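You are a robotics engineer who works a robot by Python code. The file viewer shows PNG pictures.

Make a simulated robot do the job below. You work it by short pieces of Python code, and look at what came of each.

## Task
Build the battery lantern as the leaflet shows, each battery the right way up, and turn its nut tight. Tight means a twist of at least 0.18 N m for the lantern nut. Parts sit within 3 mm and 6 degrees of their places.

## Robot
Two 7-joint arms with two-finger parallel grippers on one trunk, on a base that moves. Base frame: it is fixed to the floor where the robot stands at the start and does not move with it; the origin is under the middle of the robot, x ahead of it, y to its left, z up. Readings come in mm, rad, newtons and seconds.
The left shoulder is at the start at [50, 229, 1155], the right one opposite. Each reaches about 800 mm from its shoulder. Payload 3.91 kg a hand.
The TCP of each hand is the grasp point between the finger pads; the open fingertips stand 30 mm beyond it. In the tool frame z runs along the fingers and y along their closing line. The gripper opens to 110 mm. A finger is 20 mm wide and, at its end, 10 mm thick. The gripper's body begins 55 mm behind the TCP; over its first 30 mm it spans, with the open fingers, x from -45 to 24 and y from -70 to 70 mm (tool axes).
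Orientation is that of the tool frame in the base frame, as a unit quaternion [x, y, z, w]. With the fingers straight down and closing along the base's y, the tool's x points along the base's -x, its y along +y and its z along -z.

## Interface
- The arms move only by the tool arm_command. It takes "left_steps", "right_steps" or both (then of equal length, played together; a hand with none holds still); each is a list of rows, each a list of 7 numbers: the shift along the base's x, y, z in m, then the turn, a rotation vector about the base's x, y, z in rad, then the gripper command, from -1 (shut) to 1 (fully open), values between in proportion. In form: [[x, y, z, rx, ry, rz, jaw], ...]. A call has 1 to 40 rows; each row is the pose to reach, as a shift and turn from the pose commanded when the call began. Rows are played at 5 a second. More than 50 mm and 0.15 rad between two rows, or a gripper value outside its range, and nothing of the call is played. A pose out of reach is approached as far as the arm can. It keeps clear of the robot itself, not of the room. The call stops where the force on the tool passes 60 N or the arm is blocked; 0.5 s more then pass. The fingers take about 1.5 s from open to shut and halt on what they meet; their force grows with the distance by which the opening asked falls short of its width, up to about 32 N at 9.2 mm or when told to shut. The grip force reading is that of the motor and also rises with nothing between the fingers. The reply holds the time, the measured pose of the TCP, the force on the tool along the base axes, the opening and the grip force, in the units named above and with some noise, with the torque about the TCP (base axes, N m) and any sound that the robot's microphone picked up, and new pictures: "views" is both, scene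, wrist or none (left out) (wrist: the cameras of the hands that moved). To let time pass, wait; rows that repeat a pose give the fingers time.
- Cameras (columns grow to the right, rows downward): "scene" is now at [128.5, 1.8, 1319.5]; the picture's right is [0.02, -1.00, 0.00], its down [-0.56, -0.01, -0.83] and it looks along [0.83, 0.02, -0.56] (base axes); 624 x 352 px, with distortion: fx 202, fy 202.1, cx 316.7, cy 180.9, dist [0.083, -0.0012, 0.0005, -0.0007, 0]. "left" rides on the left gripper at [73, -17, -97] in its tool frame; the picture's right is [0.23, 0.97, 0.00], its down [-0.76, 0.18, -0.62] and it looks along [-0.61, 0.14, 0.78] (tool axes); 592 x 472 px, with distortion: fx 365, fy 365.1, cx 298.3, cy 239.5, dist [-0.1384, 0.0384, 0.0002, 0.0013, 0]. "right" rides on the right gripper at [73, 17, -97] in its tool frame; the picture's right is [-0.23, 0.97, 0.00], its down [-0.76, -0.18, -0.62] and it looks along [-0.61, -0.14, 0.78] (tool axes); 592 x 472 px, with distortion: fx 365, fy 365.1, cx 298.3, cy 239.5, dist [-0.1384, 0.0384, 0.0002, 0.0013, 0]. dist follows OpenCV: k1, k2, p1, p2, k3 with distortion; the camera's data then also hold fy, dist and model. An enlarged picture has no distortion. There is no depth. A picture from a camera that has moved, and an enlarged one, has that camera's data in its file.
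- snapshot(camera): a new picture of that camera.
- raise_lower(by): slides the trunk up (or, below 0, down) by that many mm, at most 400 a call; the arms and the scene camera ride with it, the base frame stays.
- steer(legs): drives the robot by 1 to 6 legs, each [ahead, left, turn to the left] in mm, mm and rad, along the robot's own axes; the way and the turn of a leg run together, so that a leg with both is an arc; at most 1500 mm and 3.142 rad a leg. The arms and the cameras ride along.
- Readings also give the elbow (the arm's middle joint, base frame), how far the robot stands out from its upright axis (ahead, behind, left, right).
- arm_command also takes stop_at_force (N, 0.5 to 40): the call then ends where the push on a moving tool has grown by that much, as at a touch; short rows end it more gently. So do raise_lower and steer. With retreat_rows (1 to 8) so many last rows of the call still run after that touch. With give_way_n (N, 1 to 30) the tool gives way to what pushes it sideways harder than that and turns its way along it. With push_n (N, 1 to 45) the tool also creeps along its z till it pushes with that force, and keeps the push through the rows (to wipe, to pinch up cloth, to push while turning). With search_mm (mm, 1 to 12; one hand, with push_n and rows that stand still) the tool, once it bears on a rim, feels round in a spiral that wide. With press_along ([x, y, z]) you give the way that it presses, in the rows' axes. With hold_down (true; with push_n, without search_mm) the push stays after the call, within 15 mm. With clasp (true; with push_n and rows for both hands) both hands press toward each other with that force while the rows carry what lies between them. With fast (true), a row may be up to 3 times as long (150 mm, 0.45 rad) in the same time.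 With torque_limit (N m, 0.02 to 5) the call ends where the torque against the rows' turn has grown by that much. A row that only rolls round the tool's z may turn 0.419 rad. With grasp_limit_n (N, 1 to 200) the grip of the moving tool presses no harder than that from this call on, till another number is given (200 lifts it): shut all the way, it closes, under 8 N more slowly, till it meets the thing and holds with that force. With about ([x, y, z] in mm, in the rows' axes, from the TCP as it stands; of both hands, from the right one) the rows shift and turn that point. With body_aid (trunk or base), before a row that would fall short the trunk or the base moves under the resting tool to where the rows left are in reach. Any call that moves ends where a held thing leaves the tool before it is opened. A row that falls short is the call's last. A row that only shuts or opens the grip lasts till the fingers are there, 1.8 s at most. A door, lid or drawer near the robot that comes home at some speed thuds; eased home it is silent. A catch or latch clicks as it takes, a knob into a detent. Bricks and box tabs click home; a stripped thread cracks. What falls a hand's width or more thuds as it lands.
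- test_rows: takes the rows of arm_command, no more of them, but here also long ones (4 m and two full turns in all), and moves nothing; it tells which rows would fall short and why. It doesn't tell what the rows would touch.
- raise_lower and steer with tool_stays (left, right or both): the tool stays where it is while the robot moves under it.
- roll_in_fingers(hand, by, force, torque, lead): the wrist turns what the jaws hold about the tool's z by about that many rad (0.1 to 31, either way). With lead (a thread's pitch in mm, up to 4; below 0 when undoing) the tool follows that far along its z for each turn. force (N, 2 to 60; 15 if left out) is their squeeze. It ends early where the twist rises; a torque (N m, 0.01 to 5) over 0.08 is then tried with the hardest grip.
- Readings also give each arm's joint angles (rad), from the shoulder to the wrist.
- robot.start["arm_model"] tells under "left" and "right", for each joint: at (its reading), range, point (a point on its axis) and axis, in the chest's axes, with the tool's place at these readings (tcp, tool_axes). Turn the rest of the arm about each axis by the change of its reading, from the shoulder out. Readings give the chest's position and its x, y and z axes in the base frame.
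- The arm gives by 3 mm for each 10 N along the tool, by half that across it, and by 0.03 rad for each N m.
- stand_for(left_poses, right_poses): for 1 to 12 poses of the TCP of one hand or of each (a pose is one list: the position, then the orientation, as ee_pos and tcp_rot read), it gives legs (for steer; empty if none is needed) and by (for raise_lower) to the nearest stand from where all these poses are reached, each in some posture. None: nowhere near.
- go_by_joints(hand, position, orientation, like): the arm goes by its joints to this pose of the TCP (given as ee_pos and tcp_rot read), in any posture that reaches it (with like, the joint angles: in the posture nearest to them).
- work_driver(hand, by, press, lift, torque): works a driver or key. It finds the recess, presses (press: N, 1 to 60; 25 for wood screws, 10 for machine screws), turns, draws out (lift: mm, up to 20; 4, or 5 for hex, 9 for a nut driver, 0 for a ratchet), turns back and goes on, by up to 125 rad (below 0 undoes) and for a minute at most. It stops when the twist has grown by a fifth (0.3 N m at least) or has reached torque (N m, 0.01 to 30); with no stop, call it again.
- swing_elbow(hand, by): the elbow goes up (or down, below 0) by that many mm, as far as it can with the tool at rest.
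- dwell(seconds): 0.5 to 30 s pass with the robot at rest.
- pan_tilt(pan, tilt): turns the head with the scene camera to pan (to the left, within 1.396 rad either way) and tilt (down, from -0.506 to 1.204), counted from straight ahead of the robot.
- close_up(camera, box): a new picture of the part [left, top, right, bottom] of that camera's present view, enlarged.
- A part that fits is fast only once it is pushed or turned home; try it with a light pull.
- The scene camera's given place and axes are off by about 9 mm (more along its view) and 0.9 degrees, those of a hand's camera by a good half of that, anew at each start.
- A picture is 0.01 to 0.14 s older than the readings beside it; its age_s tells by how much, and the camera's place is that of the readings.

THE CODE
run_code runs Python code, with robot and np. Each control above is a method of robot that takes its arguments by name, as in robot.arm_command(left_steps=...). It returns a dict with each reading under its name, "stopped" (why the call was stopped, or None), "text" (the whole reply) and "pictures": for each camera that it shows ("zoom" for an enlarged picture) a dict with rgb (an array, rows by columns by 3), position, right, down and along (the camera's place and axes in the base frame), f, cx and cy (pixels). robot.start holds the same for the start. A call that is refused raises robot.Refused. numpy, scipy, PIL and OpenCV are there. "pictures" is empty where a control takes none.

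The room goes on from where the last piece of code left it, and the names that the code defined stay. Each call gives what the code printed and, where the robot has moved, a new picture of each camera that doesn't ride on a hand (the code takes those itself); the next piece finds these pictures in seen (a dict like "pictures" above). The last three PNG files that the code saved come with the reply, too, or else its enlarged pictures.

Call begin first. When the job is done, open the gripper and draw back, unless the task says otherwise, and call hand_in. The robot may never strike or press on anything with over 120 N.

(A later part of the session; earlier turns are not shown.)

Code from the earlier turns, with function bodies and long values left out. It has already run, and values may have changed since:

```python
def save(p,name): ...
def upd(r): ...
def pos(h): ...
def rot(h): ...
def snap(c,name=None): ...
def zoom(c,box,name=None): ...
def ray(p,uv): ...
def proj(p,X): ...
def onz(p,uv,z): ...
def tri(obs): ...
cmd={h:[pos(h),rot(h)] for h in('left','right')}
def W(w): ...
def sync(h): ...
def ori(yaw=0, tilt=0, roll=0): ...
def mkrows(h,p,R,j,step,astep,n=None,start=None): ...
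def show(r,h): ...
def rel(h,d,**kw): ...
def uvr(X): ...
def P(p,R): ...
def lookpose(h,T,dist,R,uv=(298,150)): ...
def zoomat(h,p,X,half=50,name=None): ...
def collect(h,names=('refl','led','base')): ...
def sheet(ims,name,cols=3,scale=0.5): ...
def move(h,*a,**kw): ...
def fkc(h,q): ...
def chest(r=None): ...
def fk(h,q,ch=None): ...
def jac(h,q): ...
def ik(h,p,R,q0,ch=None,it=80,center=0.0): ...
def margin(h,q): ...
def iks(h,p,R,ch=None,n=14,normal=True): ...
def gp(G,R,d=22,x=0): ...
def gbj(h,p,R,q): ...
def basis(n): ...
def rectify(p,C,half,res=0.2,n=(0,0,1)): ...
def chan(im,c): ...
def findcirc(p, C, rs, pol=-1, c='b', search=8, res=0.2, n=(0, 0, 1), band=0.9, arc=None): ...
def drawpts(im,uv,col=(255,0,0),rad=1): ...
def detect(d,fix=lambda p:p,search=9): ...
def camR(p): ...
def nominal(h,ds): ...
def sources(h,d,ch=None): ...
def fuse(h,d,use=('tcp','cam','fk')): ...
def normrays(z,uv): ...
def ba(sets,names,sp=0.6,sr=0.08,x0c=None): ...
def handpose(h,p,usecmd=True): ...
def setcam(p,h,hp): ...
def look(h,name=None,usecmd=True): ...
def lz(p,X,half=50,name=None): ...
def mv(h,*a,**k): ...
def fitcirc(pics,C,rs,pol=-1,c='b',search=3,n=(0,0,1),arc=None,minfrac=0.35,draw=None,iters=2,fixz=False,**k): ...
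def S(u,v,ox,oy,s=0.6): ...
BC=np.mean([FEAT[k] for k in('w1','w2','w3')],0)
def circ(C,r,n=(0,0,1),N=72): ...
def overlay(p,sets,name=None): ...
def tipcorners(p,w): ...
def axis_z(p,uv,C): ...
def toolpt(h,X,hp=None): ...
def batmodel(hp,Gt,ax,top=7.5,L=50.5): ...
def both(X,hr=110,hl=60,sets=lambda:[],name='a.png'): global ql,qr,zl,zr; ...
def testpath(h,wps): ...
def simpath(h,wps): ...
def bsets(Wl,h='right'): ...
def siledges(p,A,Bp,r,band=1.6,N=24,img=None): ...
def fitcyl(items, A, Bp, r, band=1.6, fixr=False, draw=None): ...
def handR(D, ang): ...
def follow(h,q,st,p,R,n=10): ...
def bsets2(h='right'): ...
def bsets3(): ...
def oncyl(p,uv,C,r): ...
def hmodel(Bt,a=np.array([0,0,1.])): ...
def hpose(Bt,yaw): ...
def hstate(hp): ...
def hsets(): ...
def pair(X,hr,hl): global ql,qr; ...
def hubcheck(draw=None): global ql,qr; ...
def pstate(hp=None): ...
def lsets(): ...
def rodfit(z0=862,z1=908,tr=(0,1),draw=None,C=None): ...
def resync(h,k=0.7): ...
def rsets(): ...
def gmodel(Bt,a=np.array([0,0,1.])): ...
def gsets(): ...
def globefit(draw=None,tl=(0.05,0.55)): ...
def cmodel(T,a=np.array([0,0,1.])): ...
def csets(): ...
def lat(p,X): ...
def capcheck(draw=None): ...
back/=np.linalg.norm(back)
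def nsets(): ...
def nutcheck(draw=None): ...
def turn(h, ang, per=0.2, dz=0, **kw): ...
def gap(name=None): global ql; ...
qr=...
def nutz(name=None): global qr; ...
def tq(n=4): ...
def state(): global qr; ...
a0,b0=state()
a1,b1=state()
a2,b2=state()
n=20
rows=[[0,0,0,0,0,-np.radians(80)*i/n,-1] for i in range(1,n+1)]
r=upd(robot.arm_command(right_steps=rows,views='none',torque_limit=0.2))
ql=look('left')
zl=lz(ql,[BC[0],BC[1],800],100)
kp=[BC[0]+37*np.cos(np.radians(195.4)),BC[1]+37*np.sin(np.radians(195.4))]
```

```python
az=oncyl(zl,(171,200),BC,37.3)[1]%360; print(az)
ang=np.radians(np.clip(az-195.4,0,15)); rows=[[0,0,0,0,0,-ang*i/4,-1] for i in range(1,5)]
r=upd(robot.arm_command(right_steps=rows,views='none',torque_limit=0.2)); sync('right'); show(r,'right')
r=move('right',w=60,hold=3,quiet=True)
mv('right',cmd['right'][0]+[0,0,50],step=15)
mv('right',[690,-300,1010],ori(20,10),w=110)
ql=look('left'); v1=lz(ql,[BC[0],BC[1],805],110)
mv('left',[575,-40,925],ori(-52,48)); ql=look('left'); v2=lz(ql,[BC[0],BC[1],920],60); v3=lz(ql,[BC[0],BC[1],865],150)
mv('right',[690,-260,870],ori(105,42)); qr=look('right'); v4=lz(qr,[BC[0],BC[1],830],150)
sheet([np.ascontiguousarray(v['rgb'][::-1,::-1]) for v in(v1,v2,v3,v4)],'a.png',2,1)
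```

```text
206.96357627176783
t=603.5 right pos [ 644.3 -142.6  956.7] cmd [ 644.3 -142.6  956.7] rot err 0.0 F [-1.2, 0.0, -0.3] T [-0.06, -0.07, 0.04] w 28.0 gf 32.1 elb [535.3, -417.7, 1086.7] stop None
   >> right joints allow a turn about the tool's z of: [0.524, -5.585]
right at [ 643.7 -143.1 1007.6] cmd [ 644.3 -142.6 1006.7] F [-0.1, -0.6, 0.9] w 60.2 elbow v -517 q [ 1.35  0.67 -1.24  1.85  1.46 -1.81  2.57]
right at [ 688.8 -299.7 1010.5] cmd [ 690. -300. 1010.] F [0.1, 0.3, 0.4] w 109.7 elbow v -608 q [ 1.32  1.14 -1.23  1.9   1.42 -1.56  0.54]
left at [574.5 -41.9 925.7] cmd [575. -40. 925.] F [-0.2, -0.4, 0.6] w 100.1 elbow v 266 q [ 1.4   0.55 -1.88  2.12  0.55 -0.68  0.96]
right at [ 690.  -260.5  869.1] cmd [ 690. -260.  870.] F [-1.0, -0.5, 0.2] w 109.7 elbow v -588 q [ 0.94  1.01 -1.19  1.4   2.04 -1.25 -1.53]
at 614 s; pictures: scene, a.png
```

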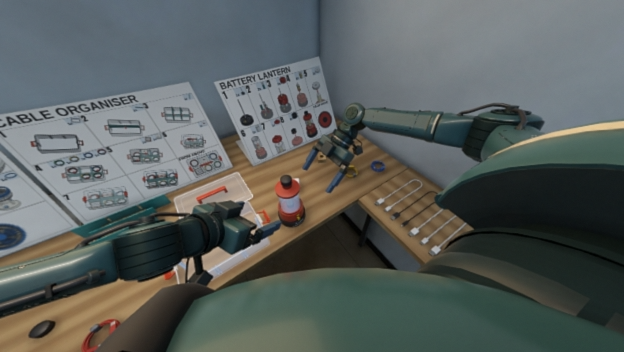

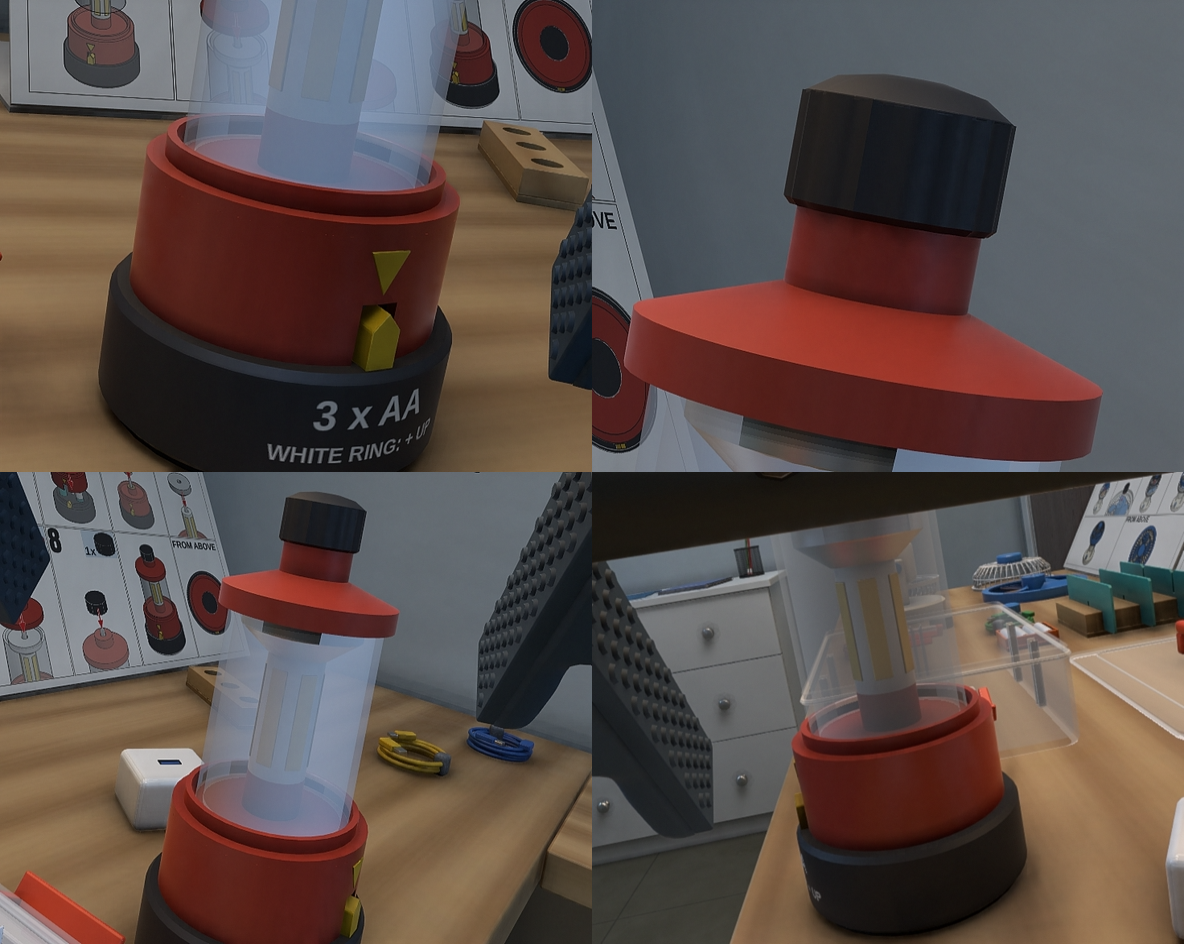

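```python
mv('right',[690,-320,980],ori(60,20),w=110)
mv('right',[590,-340,1050],ori(10,0))
mv('left',[540,60,1000],ori(-30,25),w=110)
mv('left',[520,180,1050],ori(0,0))
r=upd(robot.pan_tilt(pan=-0.2,tilt=0.75)); ps=r['pictures']['scene']
zoomat('scene',ps,[740,-230,790],105,'a.png');
```

```text
right at [ 690.5 -320.9  981.5] cmd [ 690. -320.  980.] F [0.2, 0.3, -0.6] w 109.7 elbow v -623 q [ 1.19  1.29 -1.2   1.86  1.59 -1.28 -0.36]
right at [ 590.4 -341.3 1050.1] cmd [ 590. -340. 1050.] F [-0.1, -0.3, 0.3] w 109.7 elbow v -629 q [ 1.34  1.36 -1.12  2.14  1.65 -1.79  0.76]
left at [ 539.1   59.9 1000.8] cmd [ 540.   60. 1000.] F [0.1, -0.5, 0.5] w 110.0 elbow v 305 q [ 1.77  0.7  -1.82  2.33  1.22 -1.13  1.04]
left at [ 519.6  178.1 1052.2] cmd [ 520.  180. 1050.] F [0.6, 0.3, 0.1] w 110.0 elbow v 354 q [ 1.96  0.91 -1.8   2.15  1.81 -1.5   1.05]
at 623 s; pictures: scene, a.png
```

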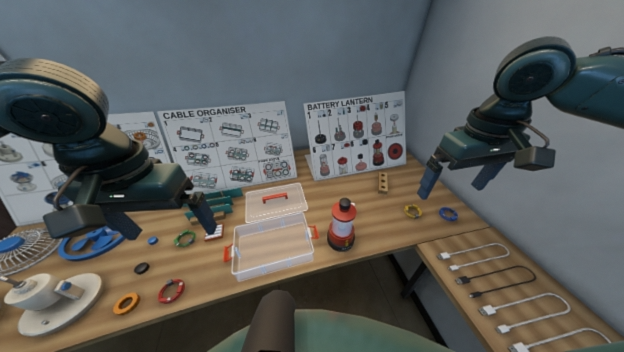

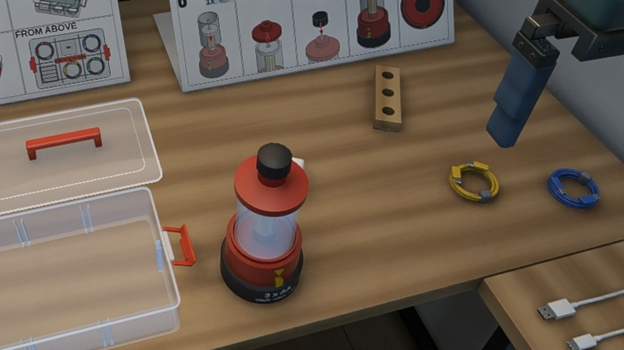

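Request:
hand_in()

```text
Handed in.
```

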